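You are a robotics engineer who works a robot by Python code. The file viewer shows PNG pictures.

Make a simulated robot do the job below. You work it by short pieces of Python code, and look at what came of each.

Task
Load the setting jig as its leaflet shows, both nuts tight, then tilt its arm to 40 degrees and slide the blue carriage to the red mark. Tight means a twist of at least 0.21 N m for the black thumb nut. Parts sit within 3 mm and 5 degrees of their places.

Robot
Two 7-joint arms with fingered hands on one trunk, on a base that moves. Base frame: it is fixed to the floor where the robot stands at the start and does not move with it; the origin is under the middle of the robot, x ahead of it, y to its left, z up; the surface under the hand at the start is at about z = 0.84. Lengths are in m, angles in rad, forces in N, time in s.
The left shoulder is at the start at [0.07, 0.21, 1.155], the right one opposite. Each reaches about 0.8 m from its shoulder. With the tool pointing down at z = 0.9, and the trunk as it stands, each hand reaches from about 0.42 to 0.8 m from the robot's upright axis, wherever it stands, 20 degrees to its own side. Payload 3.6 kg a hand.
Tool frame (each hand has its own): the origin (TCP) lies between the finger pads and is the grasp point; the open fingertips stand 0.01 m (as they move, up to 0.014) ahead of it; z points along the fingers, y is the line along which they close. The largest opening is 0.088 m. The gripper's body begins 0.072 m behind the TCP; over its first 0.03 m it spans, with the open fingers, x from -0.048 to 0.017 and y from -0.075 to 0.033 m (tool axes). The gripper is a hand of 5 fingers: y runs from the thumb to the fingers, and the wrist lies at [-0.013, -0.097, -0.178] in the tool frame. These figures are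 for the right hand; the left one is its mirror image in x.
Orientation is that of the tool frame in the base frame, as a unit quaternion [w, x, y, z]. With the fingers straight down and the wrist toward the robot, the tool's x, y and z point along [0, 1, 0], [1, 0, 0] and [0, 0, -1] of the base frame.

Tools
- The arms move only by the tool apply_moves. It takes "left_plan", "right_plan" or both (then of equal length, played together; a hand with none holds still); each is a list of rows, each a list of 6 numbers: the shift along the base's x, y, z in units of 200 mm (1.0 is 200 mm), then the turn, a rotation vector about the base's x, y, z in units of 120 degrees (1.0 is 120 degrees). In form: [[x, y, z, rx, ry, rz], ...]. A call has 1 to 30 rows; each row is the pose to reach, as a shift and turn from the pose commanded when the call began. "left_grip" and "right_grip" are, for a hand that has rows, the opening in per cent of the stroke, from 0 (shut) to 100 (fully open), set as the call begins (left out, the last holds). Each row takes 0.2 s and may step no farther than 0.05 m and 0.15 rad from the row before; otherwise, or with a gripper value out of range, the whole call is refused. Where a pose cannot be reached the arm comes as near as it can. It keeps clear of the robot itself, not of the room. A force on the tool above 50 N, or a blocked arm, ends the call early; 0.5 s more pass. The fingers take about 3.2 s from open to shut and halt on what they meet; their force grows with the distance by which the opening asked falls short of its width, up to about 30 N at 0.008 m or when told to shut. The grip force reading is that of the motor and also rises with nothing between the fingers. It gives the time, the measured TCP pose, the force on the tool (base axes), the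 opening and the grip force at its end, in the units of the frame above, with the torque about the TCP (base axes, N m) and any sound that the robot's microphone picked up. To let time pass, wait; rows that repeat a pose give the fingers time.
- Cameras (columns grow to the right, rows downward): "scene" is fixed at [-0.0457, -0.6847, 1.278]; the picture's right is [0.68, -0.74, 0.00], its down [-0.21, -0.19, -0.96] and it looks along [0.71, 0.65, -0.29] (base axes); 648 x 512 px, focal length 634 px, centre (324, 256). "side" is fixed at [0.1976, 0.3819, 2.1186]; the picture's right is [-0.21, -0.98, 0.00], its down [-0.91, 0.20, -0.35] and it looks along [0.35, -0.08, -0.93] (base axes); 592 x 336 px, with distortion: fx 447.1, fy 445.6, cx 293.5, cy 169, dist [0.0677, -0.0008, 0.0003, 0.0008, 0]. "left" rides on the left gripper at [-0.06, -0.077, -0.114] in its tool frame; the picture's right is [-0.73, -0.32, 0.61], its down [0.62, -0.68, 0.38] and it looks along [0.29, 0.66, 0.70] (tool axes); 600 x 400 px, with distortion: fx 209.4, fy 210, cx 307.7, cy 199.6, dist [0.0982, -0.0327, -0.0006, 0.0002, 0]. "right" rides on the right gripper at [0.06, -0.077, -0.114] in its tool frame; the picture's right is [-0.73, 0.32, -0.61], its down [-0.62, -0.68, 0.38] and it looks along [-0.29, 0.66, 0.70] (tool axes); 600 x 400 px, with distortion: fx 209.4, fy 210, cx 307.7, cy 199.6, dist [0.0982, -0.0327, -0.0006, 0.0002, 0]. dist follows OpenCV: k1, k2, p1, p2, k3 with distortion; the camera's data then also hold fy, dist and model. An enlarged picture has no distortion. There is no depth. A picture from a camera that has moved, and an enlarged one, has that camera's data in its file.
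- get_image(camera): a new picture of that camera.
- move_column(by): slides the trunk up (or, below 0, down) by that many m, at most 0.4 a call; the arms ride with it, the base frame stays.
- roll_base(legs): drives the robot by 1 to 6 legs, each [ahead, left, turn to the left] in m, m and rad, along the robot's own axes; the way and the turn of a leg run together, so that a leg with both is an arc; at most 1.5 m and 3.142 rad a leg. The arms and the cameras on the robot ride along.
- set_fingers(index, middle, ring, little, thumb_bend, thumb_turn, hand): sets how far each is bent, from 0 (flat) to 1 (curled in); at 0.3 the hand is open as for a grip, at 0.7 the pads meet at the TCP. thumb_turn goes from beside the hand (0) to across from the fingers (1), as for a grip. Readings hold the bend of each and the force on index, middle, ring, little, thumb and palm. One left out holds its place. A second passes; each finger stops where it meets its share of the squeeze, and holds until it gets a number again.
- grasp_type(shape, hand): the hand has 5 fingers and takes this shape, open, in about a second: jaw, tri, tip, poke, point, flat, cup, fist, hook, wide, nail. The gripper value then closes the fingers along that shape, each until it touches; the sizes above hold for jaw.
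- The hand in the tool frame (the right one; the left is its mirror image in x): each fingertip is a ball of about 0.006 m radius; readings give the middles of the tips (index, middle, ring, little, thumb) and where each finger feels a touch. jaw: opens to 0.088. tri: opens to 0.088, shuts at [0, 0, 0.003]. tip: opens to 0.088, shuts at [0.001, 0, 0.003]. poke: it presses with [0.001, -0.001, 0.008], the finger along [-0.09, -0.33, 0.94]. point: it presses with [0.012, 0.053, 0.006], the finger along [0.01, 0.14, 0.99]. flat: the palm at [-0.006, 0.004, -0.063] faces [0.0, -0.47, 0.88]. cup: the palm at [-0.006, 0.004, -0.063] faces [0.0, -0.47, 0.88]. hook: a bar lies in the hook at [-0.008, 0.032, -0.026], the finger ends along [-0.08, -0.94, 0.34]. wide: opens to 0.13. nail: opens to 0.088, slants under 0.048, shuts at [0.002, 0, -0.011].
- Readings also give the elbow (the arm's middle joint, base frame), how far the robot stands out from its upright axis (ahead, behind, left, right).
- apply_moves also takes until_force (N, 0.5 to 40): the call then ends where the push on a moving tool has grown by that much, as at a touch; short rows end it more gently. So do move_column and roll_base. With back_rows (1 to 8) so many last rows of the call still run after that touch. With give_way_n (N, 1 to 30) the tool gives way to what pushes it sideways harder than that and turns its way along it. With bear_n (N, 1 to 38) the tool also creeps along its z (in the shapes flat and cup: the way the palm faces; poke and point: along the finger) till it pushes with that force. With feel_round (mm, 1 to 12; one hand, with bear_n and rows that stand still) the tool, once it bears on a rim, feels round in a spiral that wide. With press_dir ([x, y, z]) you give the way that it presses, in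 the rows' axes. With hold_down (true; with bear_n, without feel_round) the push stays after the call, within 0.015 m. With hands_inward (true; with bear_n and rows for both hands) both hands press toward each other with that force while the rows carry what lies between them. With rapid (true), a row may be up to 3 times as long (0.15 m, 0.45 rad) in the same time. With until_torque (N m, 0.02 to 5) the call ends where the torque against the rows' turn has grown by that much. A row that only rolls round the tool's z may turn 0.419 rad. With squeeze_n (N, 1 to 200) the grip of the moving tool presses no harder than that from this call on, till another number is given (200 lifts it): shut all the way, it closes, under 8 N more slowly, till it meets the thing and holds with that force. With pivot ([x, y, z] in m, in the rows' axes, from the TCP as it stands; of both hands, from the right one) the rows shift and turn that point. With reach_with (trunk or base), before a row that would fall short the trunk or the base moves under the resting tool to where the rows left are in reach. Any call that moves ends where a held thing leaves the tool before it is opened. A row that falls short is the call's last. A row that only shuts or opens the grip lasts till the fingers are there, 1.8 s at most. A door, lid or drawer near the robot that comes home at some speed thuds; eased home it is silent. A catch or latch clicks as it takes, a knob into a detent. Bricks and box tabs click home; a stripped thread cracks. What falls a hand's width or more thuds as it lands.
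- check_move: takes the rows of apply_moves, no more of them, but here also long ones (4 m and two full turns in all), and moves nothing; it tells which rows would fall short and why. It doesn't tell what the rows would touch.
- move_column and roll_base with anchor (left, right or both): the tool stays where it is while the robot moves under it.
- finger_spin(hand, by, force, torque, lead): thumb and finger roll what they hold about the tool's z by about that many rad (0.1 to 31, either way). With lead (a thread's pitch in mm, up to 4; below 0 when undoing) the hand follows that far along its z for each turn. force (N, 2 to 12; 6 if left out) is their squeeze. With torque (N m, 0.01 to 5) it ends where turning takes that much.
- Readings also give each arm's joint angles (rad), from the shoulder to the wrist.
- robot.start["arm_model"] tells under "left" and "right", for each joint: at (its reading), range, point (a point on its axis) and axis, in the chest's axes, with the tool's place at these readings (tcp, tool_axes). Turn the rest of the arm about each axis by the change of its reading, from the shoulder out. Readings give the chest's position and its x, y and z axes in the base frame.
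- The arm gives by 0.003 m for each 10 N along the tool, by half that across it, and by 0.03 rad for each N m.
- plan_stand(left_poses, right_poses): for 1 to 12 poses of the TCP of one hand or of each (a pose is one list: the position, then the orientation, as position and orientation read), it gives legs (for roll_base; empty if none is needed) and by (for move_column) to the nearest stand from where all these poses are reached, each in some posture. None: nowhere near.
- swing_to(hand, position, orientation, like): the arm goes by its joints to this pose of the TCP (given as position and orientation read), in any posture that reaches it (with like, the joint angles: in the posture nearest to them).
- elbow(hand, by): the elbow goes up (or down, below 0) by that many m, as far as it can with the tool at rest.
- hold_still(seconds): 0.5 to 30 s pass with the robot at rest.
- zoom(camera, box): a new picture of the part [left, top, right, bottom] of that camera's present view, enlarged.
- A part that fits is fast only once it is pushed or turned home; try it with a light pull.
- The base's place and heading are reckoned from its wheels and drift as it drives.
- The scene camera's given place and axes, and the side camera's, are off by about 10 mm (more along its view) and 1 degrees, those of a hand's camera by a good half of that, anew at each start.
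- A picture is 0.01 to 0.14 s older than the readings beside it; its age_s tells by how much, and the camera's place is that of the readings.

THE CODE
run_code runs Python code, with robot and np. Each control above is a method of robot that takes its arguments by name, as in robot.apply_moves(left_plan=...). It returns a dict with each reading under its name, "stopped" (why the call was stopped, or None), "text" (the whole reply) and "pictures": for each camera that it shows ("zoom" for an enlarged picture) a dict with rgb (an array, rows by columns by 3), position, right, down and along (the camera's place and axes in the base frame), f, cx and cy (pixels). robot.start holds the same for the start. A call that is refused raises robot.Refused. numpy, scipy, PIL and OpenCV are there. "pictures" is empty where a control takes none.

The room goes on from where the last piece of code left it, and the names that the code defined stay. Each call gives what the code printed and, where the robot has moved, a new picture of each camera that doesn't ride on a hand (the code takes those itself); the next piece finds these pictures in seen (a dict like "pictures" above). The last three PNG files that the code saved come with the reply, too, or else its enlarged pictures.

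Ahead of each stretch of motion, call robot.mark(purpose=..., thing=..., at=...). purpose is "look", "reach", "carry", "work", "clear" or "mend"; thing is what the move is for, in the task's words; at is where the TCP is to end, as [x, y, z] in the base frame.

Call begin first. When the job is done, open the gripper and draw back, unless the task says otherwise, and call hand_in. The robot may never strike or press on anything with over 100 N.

Request:
begin()

```text
The code runs in /workdir/runs/start0.
time: 0.0
left_position: [0.4704, 0.2506, 1.224]
left_orientation: [0.0, 0.707, 0.707, 0.0]
left_contact_force: [-0.2, -1.4, -0.1]
left_wrist_torque: [-0.02, 0.02, 0.0]
left_finger_gap: 0.0877
left_finger_force: 0.0
left_shape: jaw
left_bend: [0.3, 0.3, 0.3, 0.3, 0.3, 0.97]
left_finger forces: [0.0, 0.0, 0.0, 0.0, 0.0, 0.0]
left_fingertips: [[-0.0056, 0.0485, 0.0015], [0.0092, 0.05, 0.003], [0.0226, 0.051, -0.0005], [0.0362, 0.0481, -0.0162], [0.0008, -0.05, 0.001]]
left_joint angles: [-0.175, 2.307, 0.63, 1.909, 1.95, -1.126, 0.756]
left_elbow: [0.1306, 0.4262, 1.3645]
right_position: [0.48, -0.1823, 1.2248]
right_orientation: [0.0, 0.708, 0.707, -0.001]
right_contact_force: [0.7, 0.4, -0.4]
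right_wrist_torque: [0.0, 0.01, 0.0]
right_finger_gap: 0.0877
right_finger_force: 0.0
right_shape: jaw
right_bend: [0.3, 0.3, 0.3, 0.3, 0.3, 0.97]
right_finger forces: [0.1, 0.0, 0.0, 0.1, 0.0, 0.0]
right_fingertips: [[0.0049, 0.0493, 0.0017], [-0.0088, 0.0495, 0.0031], [-0.0234, 0.0505, -0.0002], [-0.0358, 0.0474, -0.016], [-0.0004, -0.05, 0.001]]
right_joint angles: [-0.271, 2.471, 0.738, 1.89, 1.976, -1.086, 0.904]
right_elbow: [0.1617, -0.3865, 1.3909]
trunk travel left (down, up): [-0.691, 0.249]
robot x, y, heading: [0.0013, -0.0038, 0.0]
stands out: [0.544, 0.267, 0.505, 0.462]
chest position: [0.0027, 0.0003, 1.1541]
chest axes: [[1.0, 0.0, -0.002], [0.0, 1.0, -0.0003], [0.002, 0.0003, 1.0]]
at 0 s; pictures: scene, side
```

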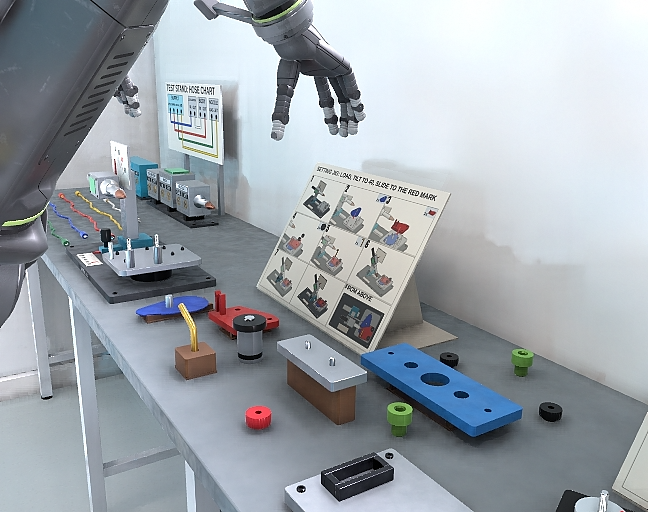

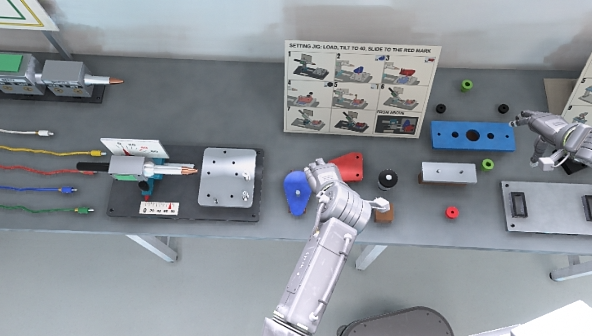

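```python
from PIL import Image
import cv2
def sv(p,name):
    Image.fromarray(np.asarray(p['rgb']).astype(np.uint8)).save(name)
r=robot.zoom(camera='scene',box=[250,155,460,355])
p=r['pictures']['zoom']; print(p.keys(),p['rgb'].shape); sv(p,'z1.png')
r=robot.zoom(camera='side',box=[275,35,450,145])
p=r['pictures']['zoom']; print(p['rgb'].shape); sv(p,'z2.png')
print({k:v for k,v in p.items() if k!='rgb'})
print(robot.start.keys())
print(robot.start['arm_model'])
```

```text
dict_keys(['position', 'right', 'down', 'along', 'f', 'cx', 'cy', 'age_s', 'rgb']) (512, 648, 3)
(335, 592, 3)
{'position': array([0.1976, 0.3819, 2.1186]), 'right': array([-0.2148, -0.9766,  0.    ]), 'down': array([-0.9131,  0.2009, -0.3548]), 'along': array([ 0.3466, -0.0762, -0.9349]), 'f': 1363.0, 'cx': 87.7, 'cy': 407.5, 'age_s': 0.061}
dict_keys(['stopped', 'text', 'time', 'left_position', 'left_orientation', 'left_contact_force', 'left_wrist_torque', 'left_finger_gap', 'left_finger_force', 'left_shape', 'left_bend', 'left_finger forces', 'left_fingertips', 'left_joint angles', 'left_elbow', 'right_position', 'right_orientation', 'right_contact_force', 'right_wrist_torque', 'right_finger_gap', 'right_finger_force', 'right_shape', 'right_bend', 'right_finger forces', 'right_fingertips', 'right_joint angles', 'right_elbow', 'trunk travel left (down, up)', 'robot x, y, heading', 'stands out', 'chest position', 'chest axes', 'pictures', 'arm_model'])
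{'left': {'at': [-0.17523, 2.3068, 0.62971, 1.90887, 1.94936, -1.12609, 0.75538], 'range': [[-1.15192, 2.96706], [-0.40143, 2.56563], [-2.56563, 2.56563], [0.03491, 2.51327], [-2.86234, 2.86234], [-1.41372, 1.41372], [-3.00197, 3.00197]], 'point': [[0.0677, 0.1421, 0.0003], [0.0677, 0.21, 0.0003], [0.0784, 0.2782, 0.0612], [0.1286, 0.4258, 0.2117], [0.2132, 0.3847, 0.2378], [0.3684, 0.2621, 0.2486], [0.4016, 0.2621, 0.2048]], 'axis': [[0.0, -1.0, -0.0003], [0.985, 0.0, -0.1723], [-0.1157, -0.741, -0.6615], [0.4768, 0.5428, -0.6914], [-0.7837, 0.6187, -0.0547], [-0.5461, -0.7283, -0.4138], [-0.6043, 0.0005, 0.7967]], 'slides': [False, False, False, False, False, False, False], 'tcp': [0.4659, 0.2494, 0.0711], 'tool_axes': [[-0.0001, 1.0, -0.0006], [1.0, 0.0001, 0.0032], [0.0032, -0.0006, -1.0]]}, 'right': {'at': [-0.26965, 2.47226, 0.73758, 1.88967, 1.97554, -1.08559, 0.9046], 'range': [[-1.15192, 2.96706], [-0.40143, 2.56563], [-2.56563, 2.56563], [0.03491, 2.51327], [-2.86234, 2.86234], [-1.41372, 1.41372], [-3.00197, 3.00197]], 'point': [[0.0677, -0.1427, 0.0002], [0.0677, -0.2106, 0.0002], [0.0868, -0.2677, 0.0698], [0.1554, -0.3856, 0.2382], [0.2355, -0.3332, 0.2572], [0.3776, -0.1955, 0.2491], [0.4108, -0.1955, 0.2053]], 'axis': [[0.0, -1.0, -0.0003], [-0.9644, -0.0001, 0.2645], [0.2074, -0.6207, 0.7561], [-0.527, 0.5803, 0.6209], [0.7176, 0.6953, -0.0408], [0.6261, -0.6183, 0.4751], [0.6045, 0.0001, -0.7966]], 'slides': [False, False, False, False, False, False, False], 'tcp': [0.4751, -0.1829, 0.0716], 'tool_axes': [[0.0002, 1.0, 0.0003], [1.0, -0.0002, 0.0034], [0.0034, 0.0003, -1.0]]}}
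at 0 s; pictures: z1.png, z2.png
```

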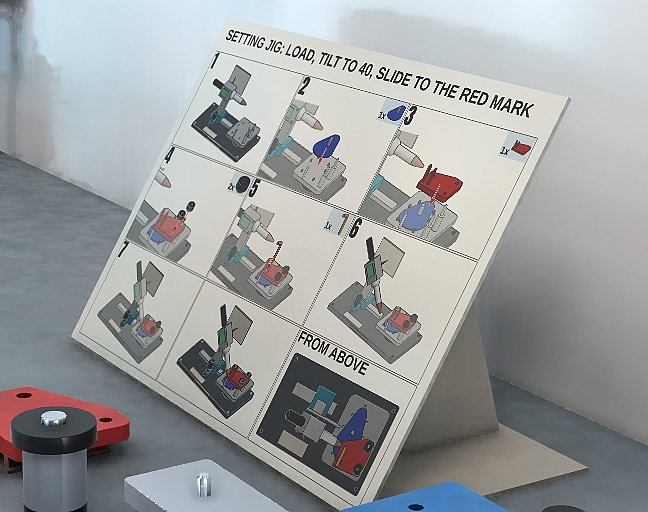

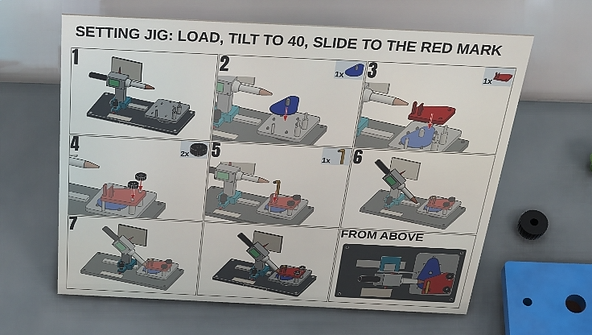

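```python
def zm(cam,box,name=None,scale=1):
    r=robot.zoom(camera=cam,box=box); p=r['pictures']['zoom']
    if name:
        im=Image.fromarray(p['rgb'].astype(np.uint8))
        if scale!=1: im=im.resize((int(im.width*scale),int(im.height*scale)),Image.LANCZOS)
        im.save(name)
    return p
a=zm('side',[330,52,386,86],'z1.png',2)
a=zm('side',[380,54,436,88],'z2.png',2)
a=zm('side',[368,105,426,139],'z3.png',2)
```

```text
at 0 s; pictures: z1.png, z2.png, z3.png
```

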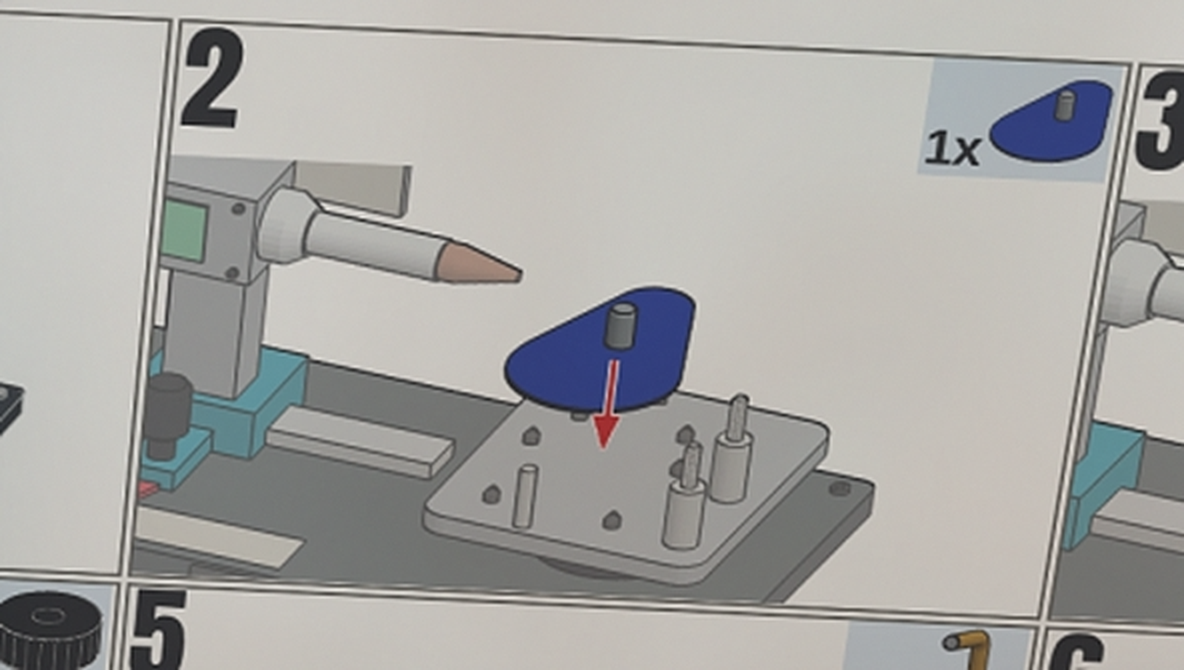

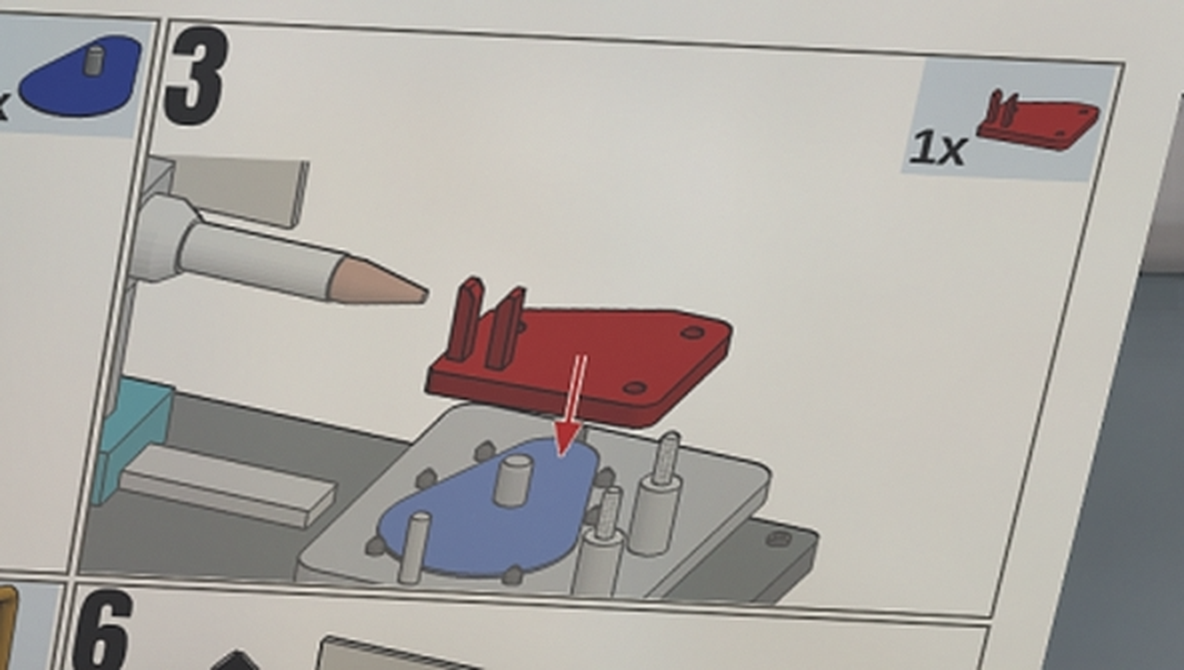

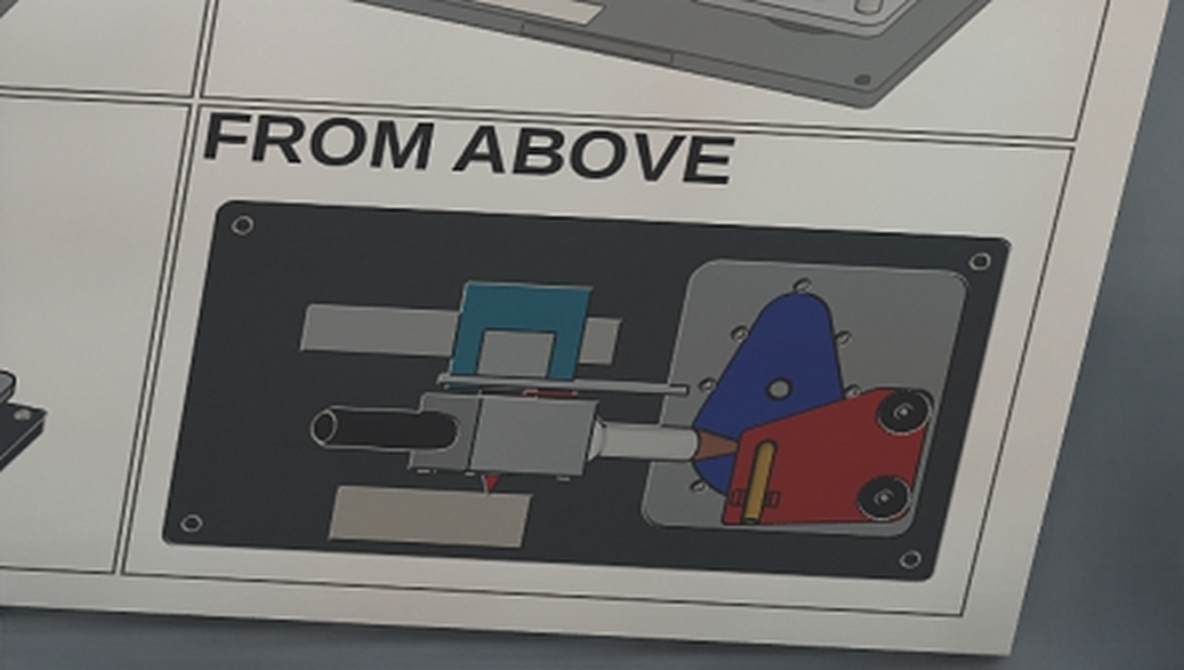

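```python
a=zm('side',[283,78,339,112],'z1.png',2)
a=zm('side',[328,80,384,114],'z2.png',2)
a=zm('side',[374,81,430,115],'z3.png',2)
```

```text
at 0 s; pictures: z1.png, z2.png, z3.png
```

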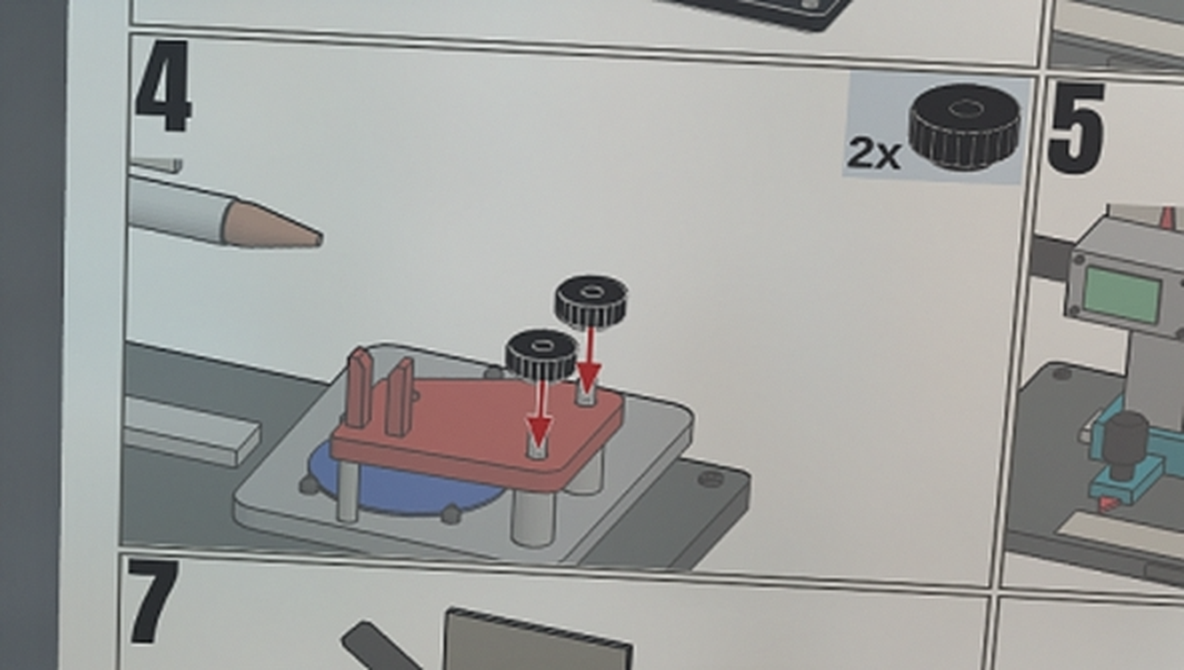

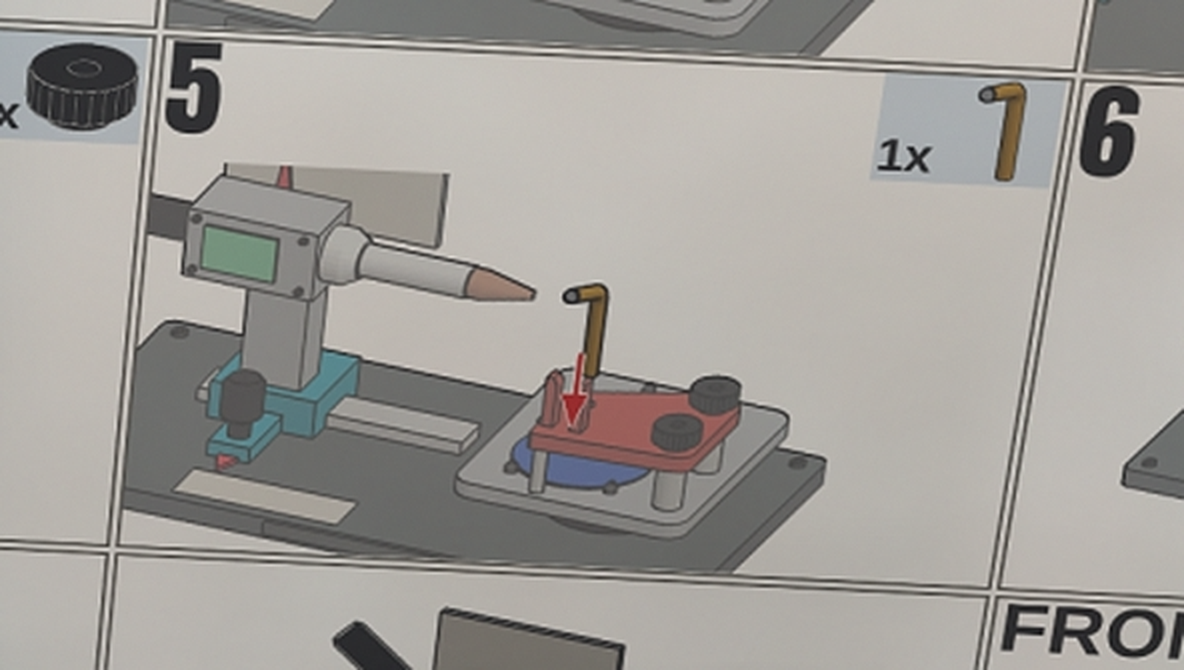

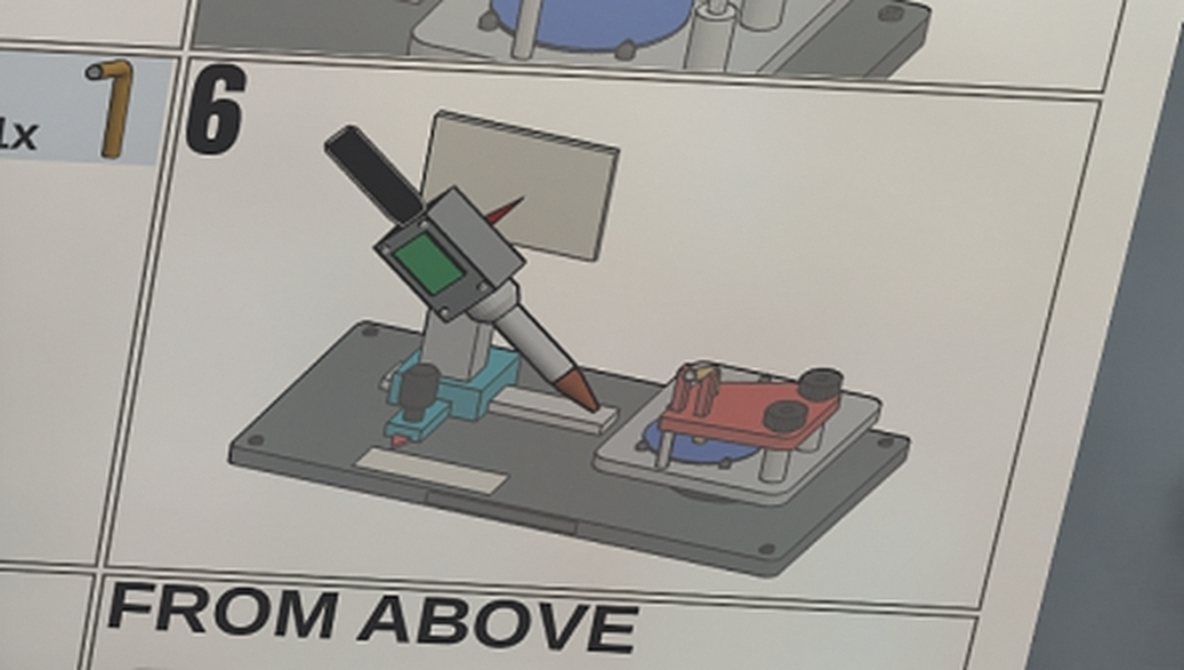

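```python
a=zm('side',[283,50,339,84],'z1.png',2)
a=zm('side',[280,103,336,137],'z2.png',2)
a=zm('side',[325,104,381,138],'z3.png',2)
```

```text
at 0 s; pictures: z1.png, z2.png, z3.png
```

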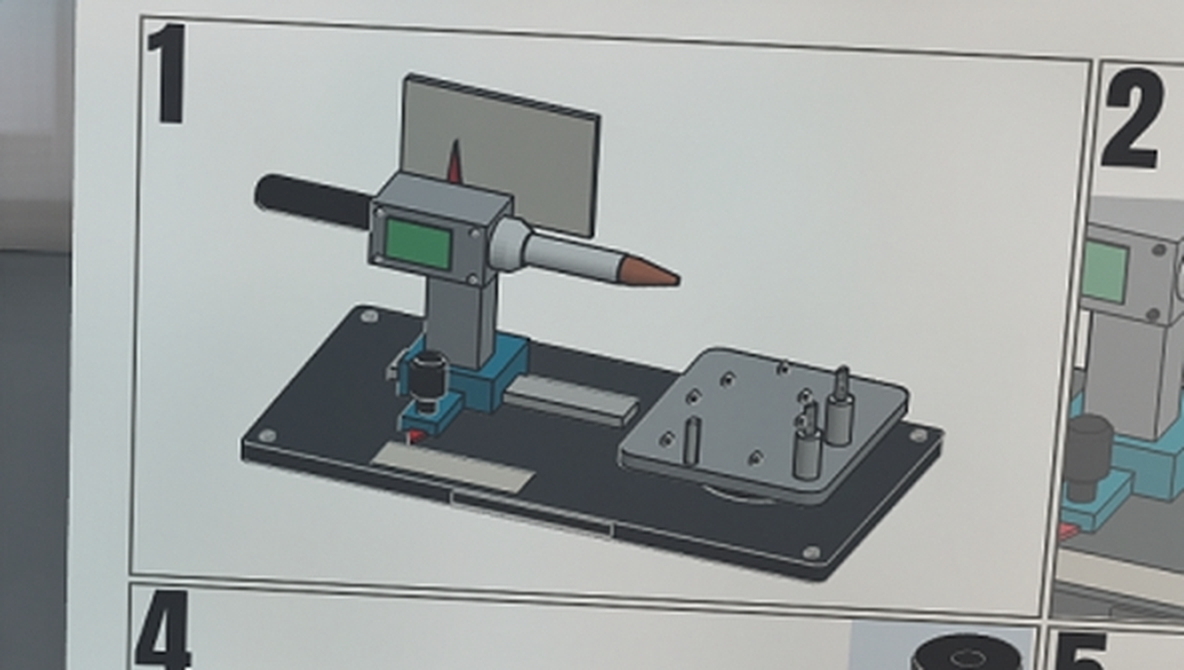

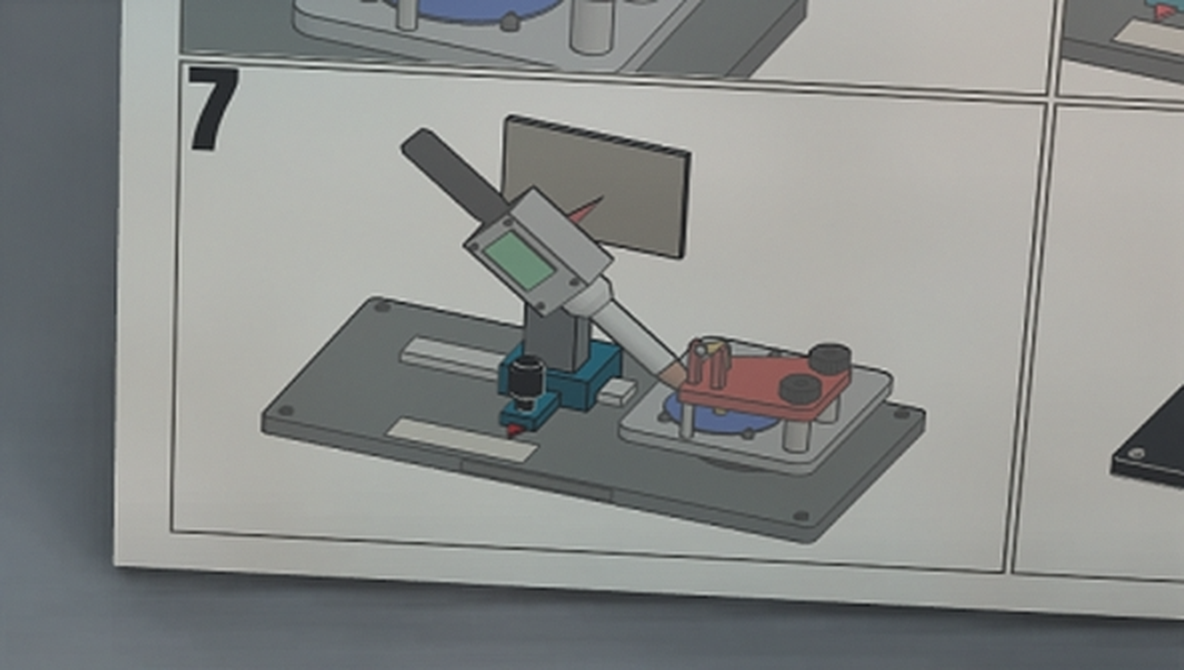

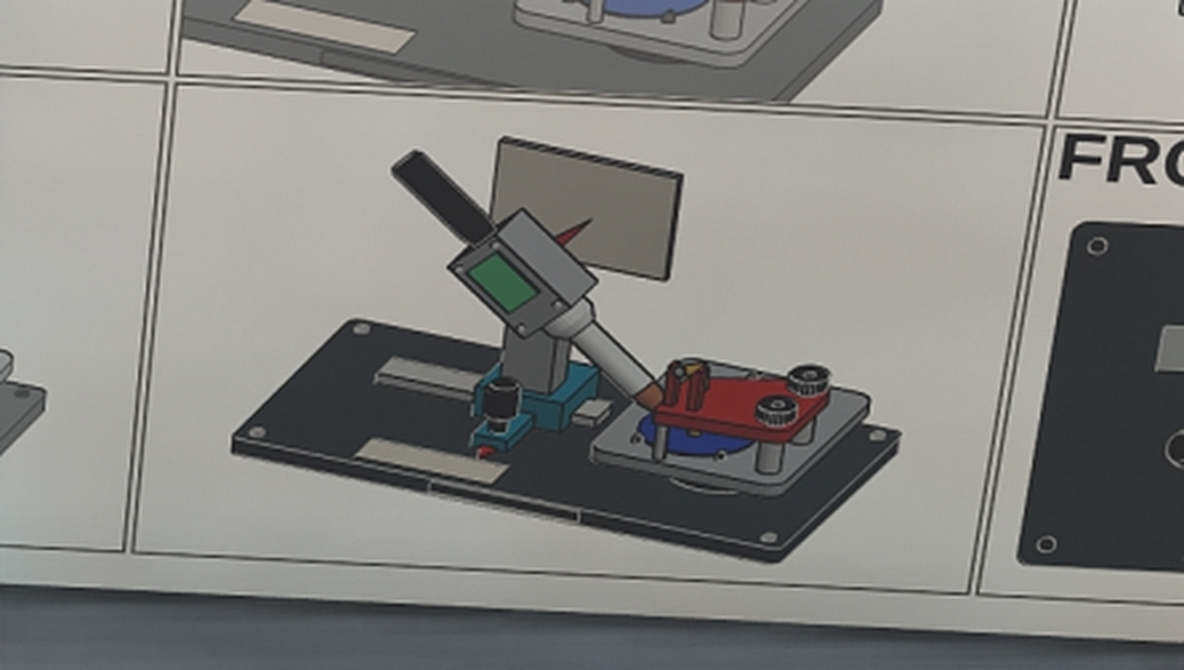

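```python
a=zm('side',[70,120,280,240],'z1.png',2)
a=zm('side',[270,140,420,230],'z2.png',2)
a=zm('side',[400,70,592,240],'z3.png',2)
```

```text
at 0 s; pictures: z1.png, z2.png, z3.png
```

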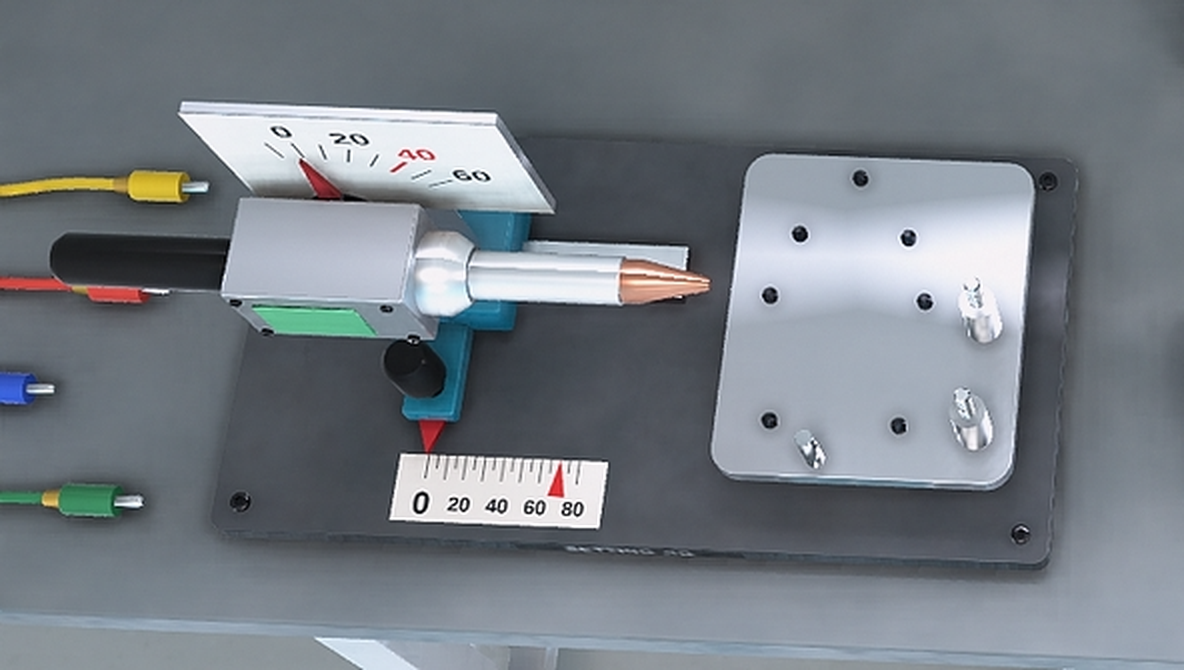

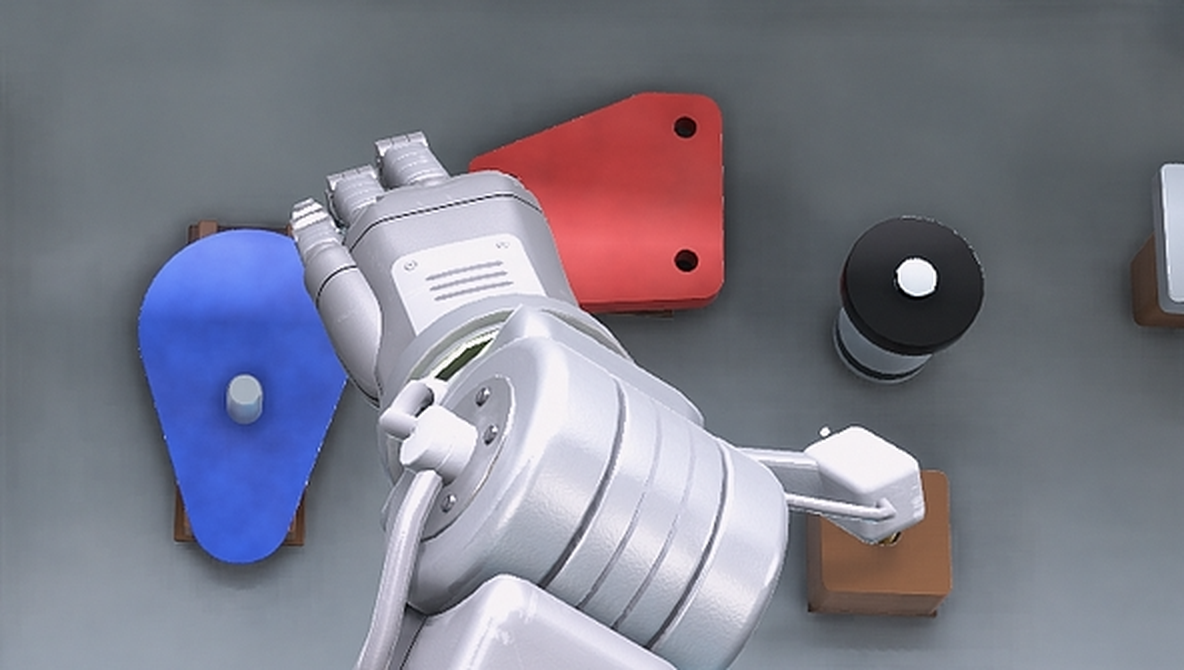

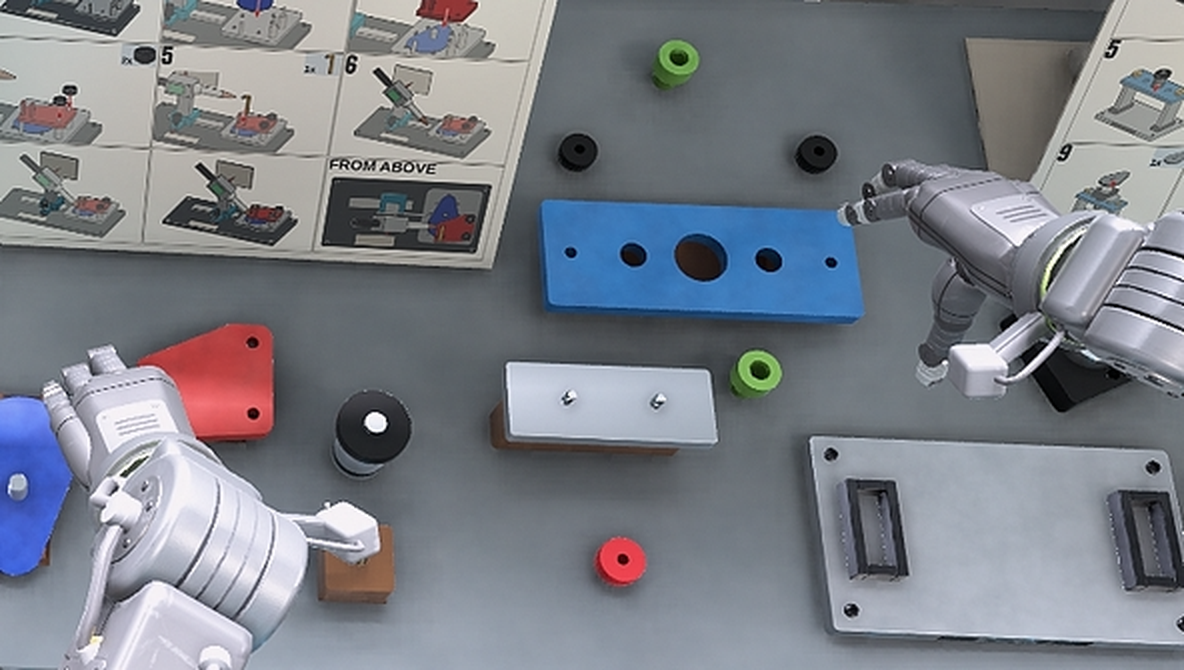

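```python
a=zm('scene',[55,130,235,310],'z1.png',2)
a=zm('scene',[125,270,295,390],'z2.png',2)
a=zm('scene',[230,320,580,450],'z3.png',2)
```

```text
at 0 s; pictures: z1.png, z2.png, z3.png
```

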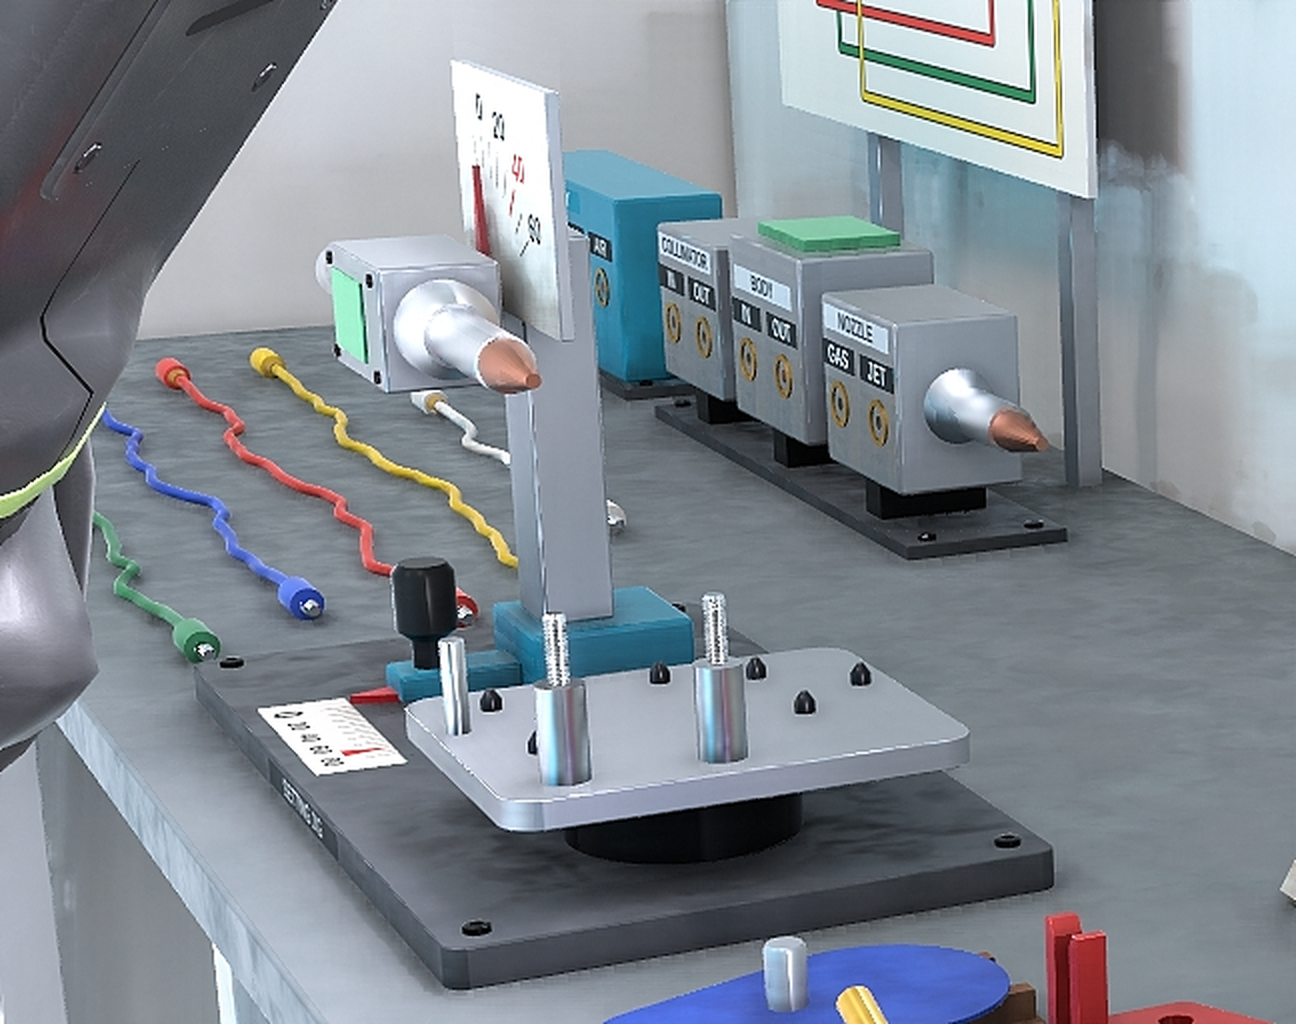

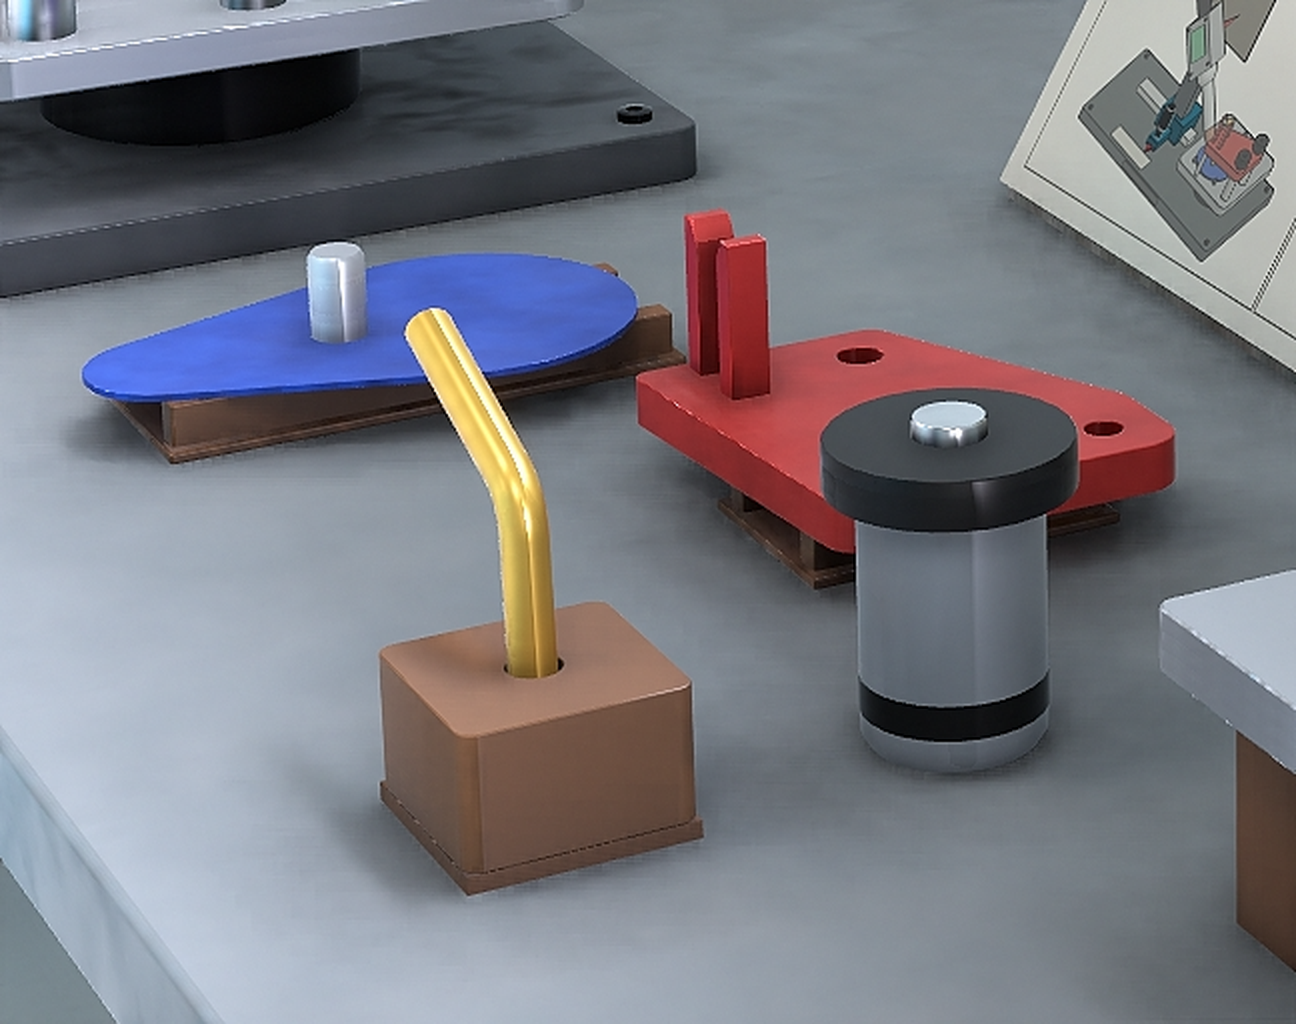

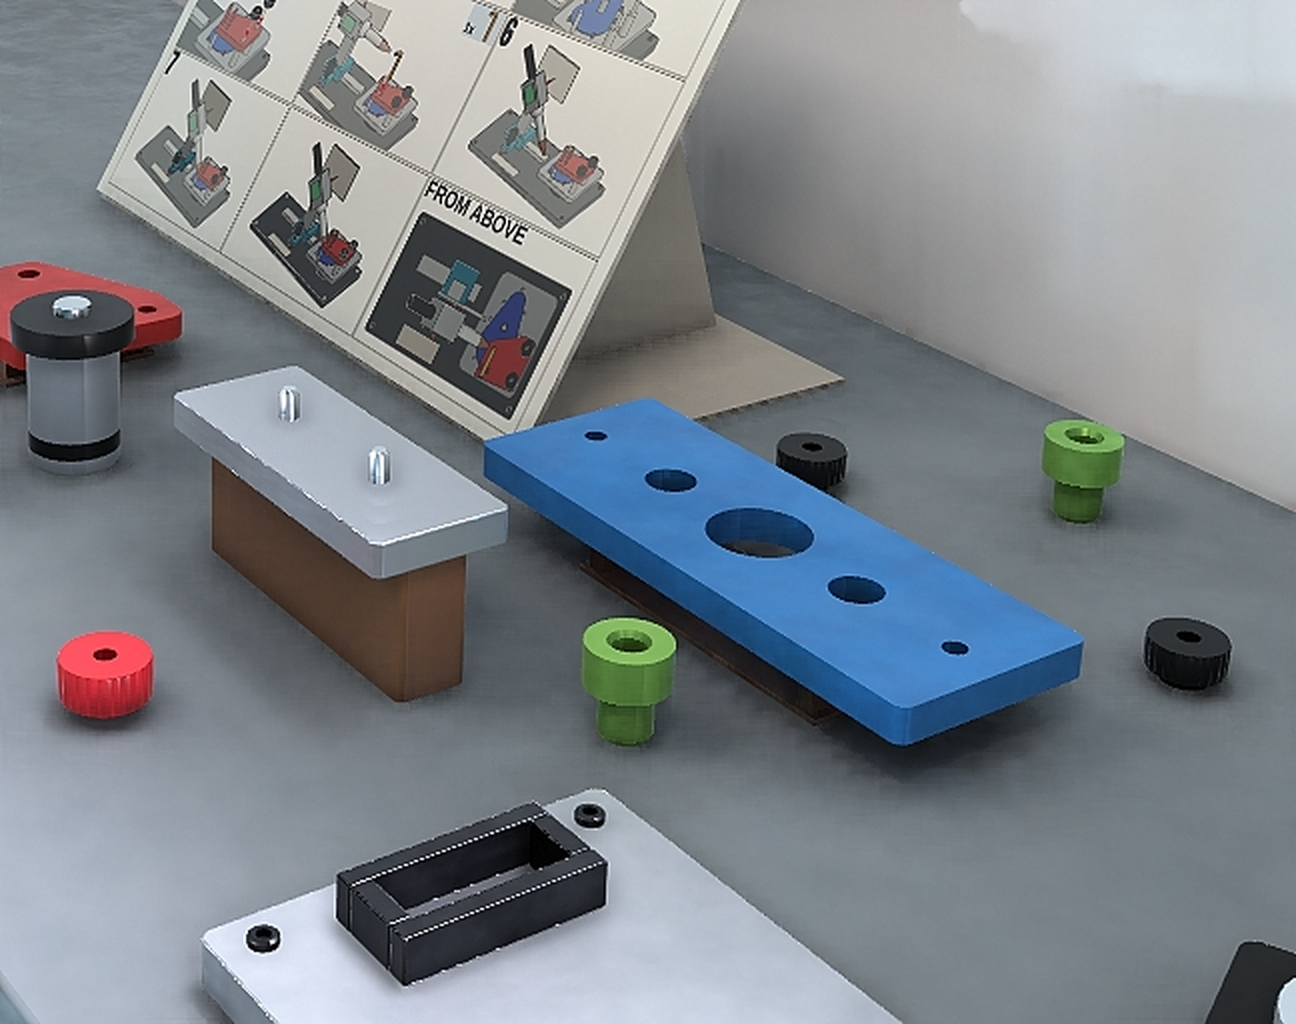

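```python
from scipy.spatial.transform import Rotation as Rot
np.set_printoptions(precision=4,suppress=True,linewidth=160)
def gi(cam,name=None,scale=1):
    r=robot.get_image(camera=cam); p=r['pictures'][cam]
    if name:
        im=Image.fromarray(p['rgb'].astype(np.uint8))
        if scale!=1: im=im.resize((int(im.width*scale),int(im.height*scale)),Image.LANCZOS)
        im.save(name)
    return p
L0=gi('left','z1.png',2); R0=gi('right','z2.png',2)
print({k:v for k,v in L0.items() if k!='rgb'})
print({k:v for k,v in R0.items() if k!='rgb'})
for c in ['scene','side']:
    print({k:v for k,v in robot.start['pictures'][c].items() if k!='rgb'})
```

```text
{'position': array([0.3909, 0.1899, 1.3377]), 'right': array([-0.3241, -0.7259, -0.6067]), 'down': array([-0.6803,  0.6244, -0.3838]), 'along': array([ 0.6573,  0.2885, -0.6962]), 'f': 209.4, 'cx': 307.7, 'cy': 199.6, 'fy': 210.0, 'dist': array([ 0.0982, -0.0327, -0.0006,  0.0002,  0.    ]), 'model': 'radial', 'age_s': 0.017}
{'position': array([ 0.4039, -0.1228,  1.3376]), 'right': array([ 0.3249, -0.7252,  0.607 ]), 'down': array([-0.6803, -0.6251, -0.3827]), 'along': array([ 0.657 , -0.2885, -0.6965]), 'f': 209.4, 'cx': 307.7, 'cy': 199.6, 'fy': 210.0, 'dist': array([ 0.0982, -0.0327, -0.0006,  0.0002,  0.    ]), 'model': 'radial', 'age_s': 0.039}
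{'position': array([-0.0457, -0.6847,  1.278 ]), 'right': array([ 0.6773, -0.7357,  0.    ]), 'down': array([-0.2102, -0.1935, -0.9583]), 'along': array([ 0.7051,  0.649 , -0.2858]), 'f': 634.5, 'cx': 324.0, 'cy': 256.0, 'age_s': 0.091}
{'position': array([0.1976, 0.3819, 2.1186]), 'right': array([-0.2148, -0.9766,  0.    ]), 'down': array([-0.9131,  0.2009, -0.3548]), 'along': array([ 0.3466, -0.0762, -0.9349]), 'f': 447.1, 'cx': 293.5, 'cy': 169.0, 'fy': 445.6, 'dist': array([ 0.0677, -0.0008,  0.0003,  0.0008,  0.    ]), 'model': 'radial', 'age_s': 0.061}
at 0 s; pictures: z1.png, z2.png
```

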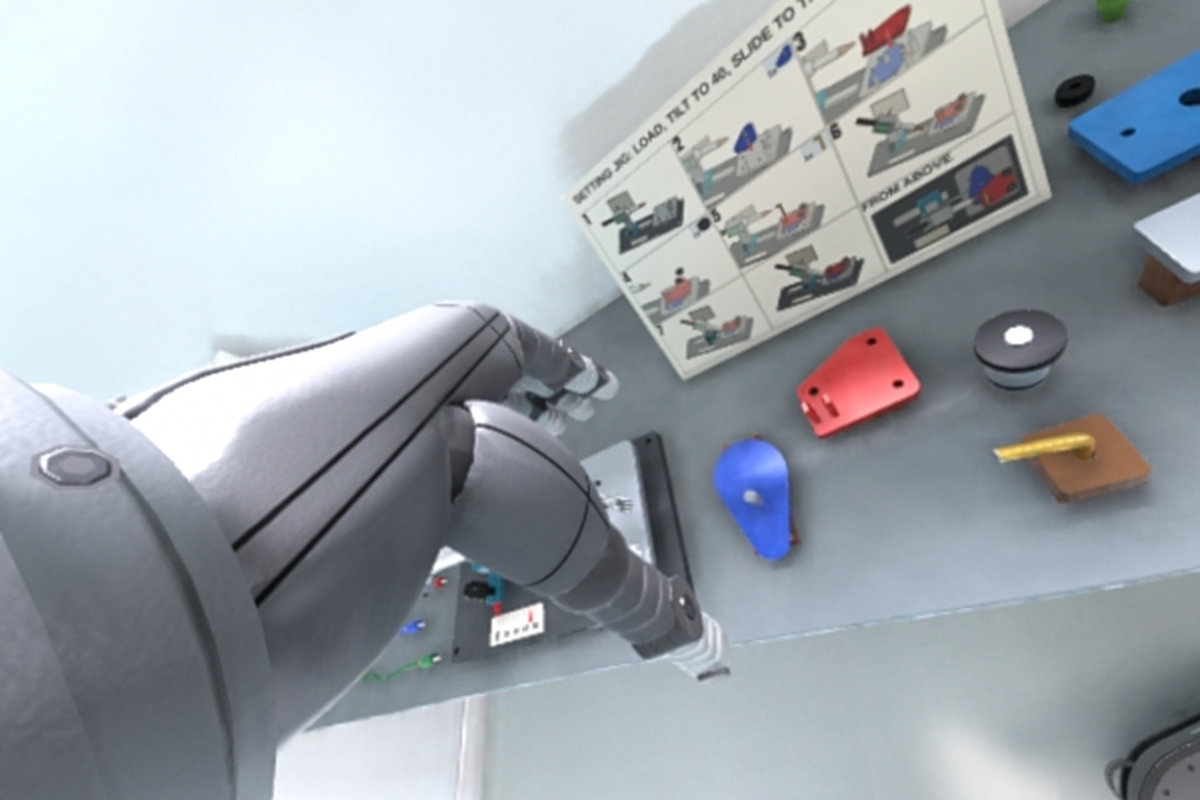

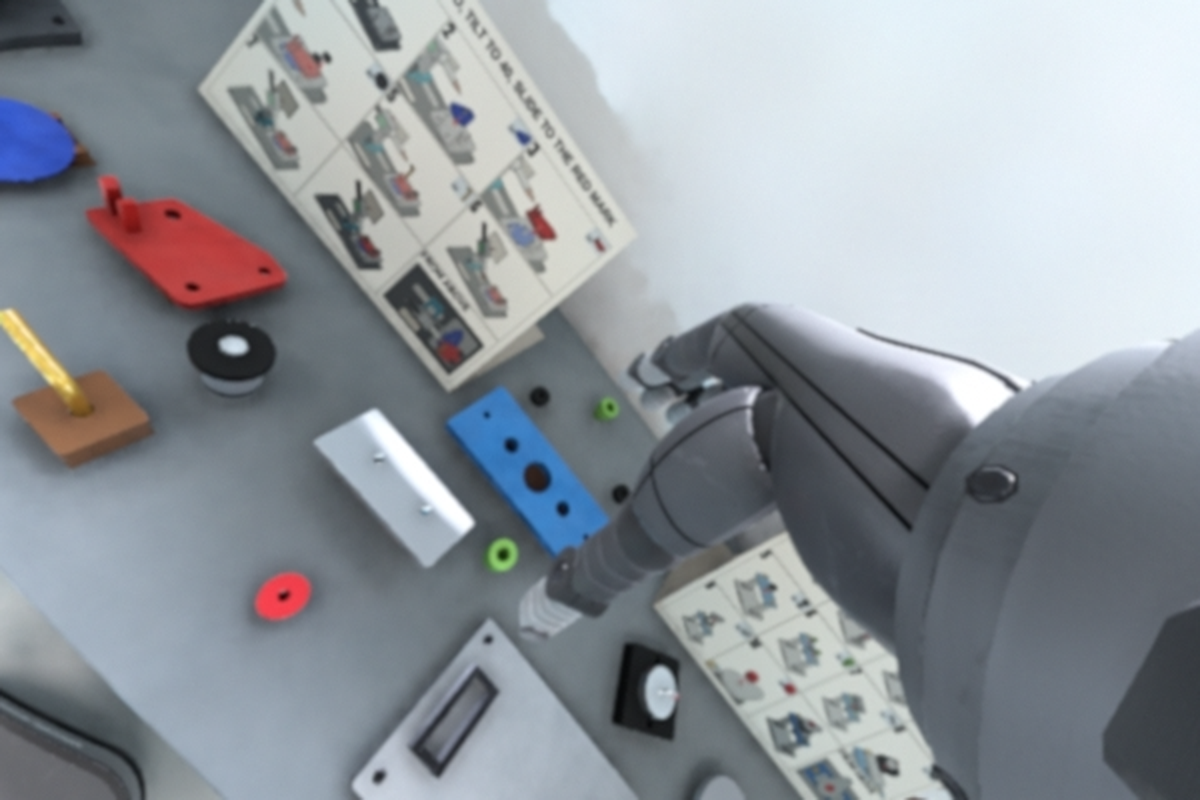

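```python
P={}
def Z(key,cam,box,name=None,scale=2):
    p=zm(cam,box,name,scale); p=dict(p); p['cam']=cam; p['scale']=scale; P[key]=p; return p
def G(key,cam,name=None,scale=2):
    p=dict(gi(cam,name,scale)); p['cam']=cam; p['scale']=scale; P[key]=p; return p
Z('s_tab','side',[180,140,280,225],'z1.png')
Z('c_tab','scene',[100,225,220,305],'z2.png')
Z('l_parts','left',[340,140,590,290],'z3.png')
```

```text
at 0 s; pictures: z1.png, z2.png, z3.png
```

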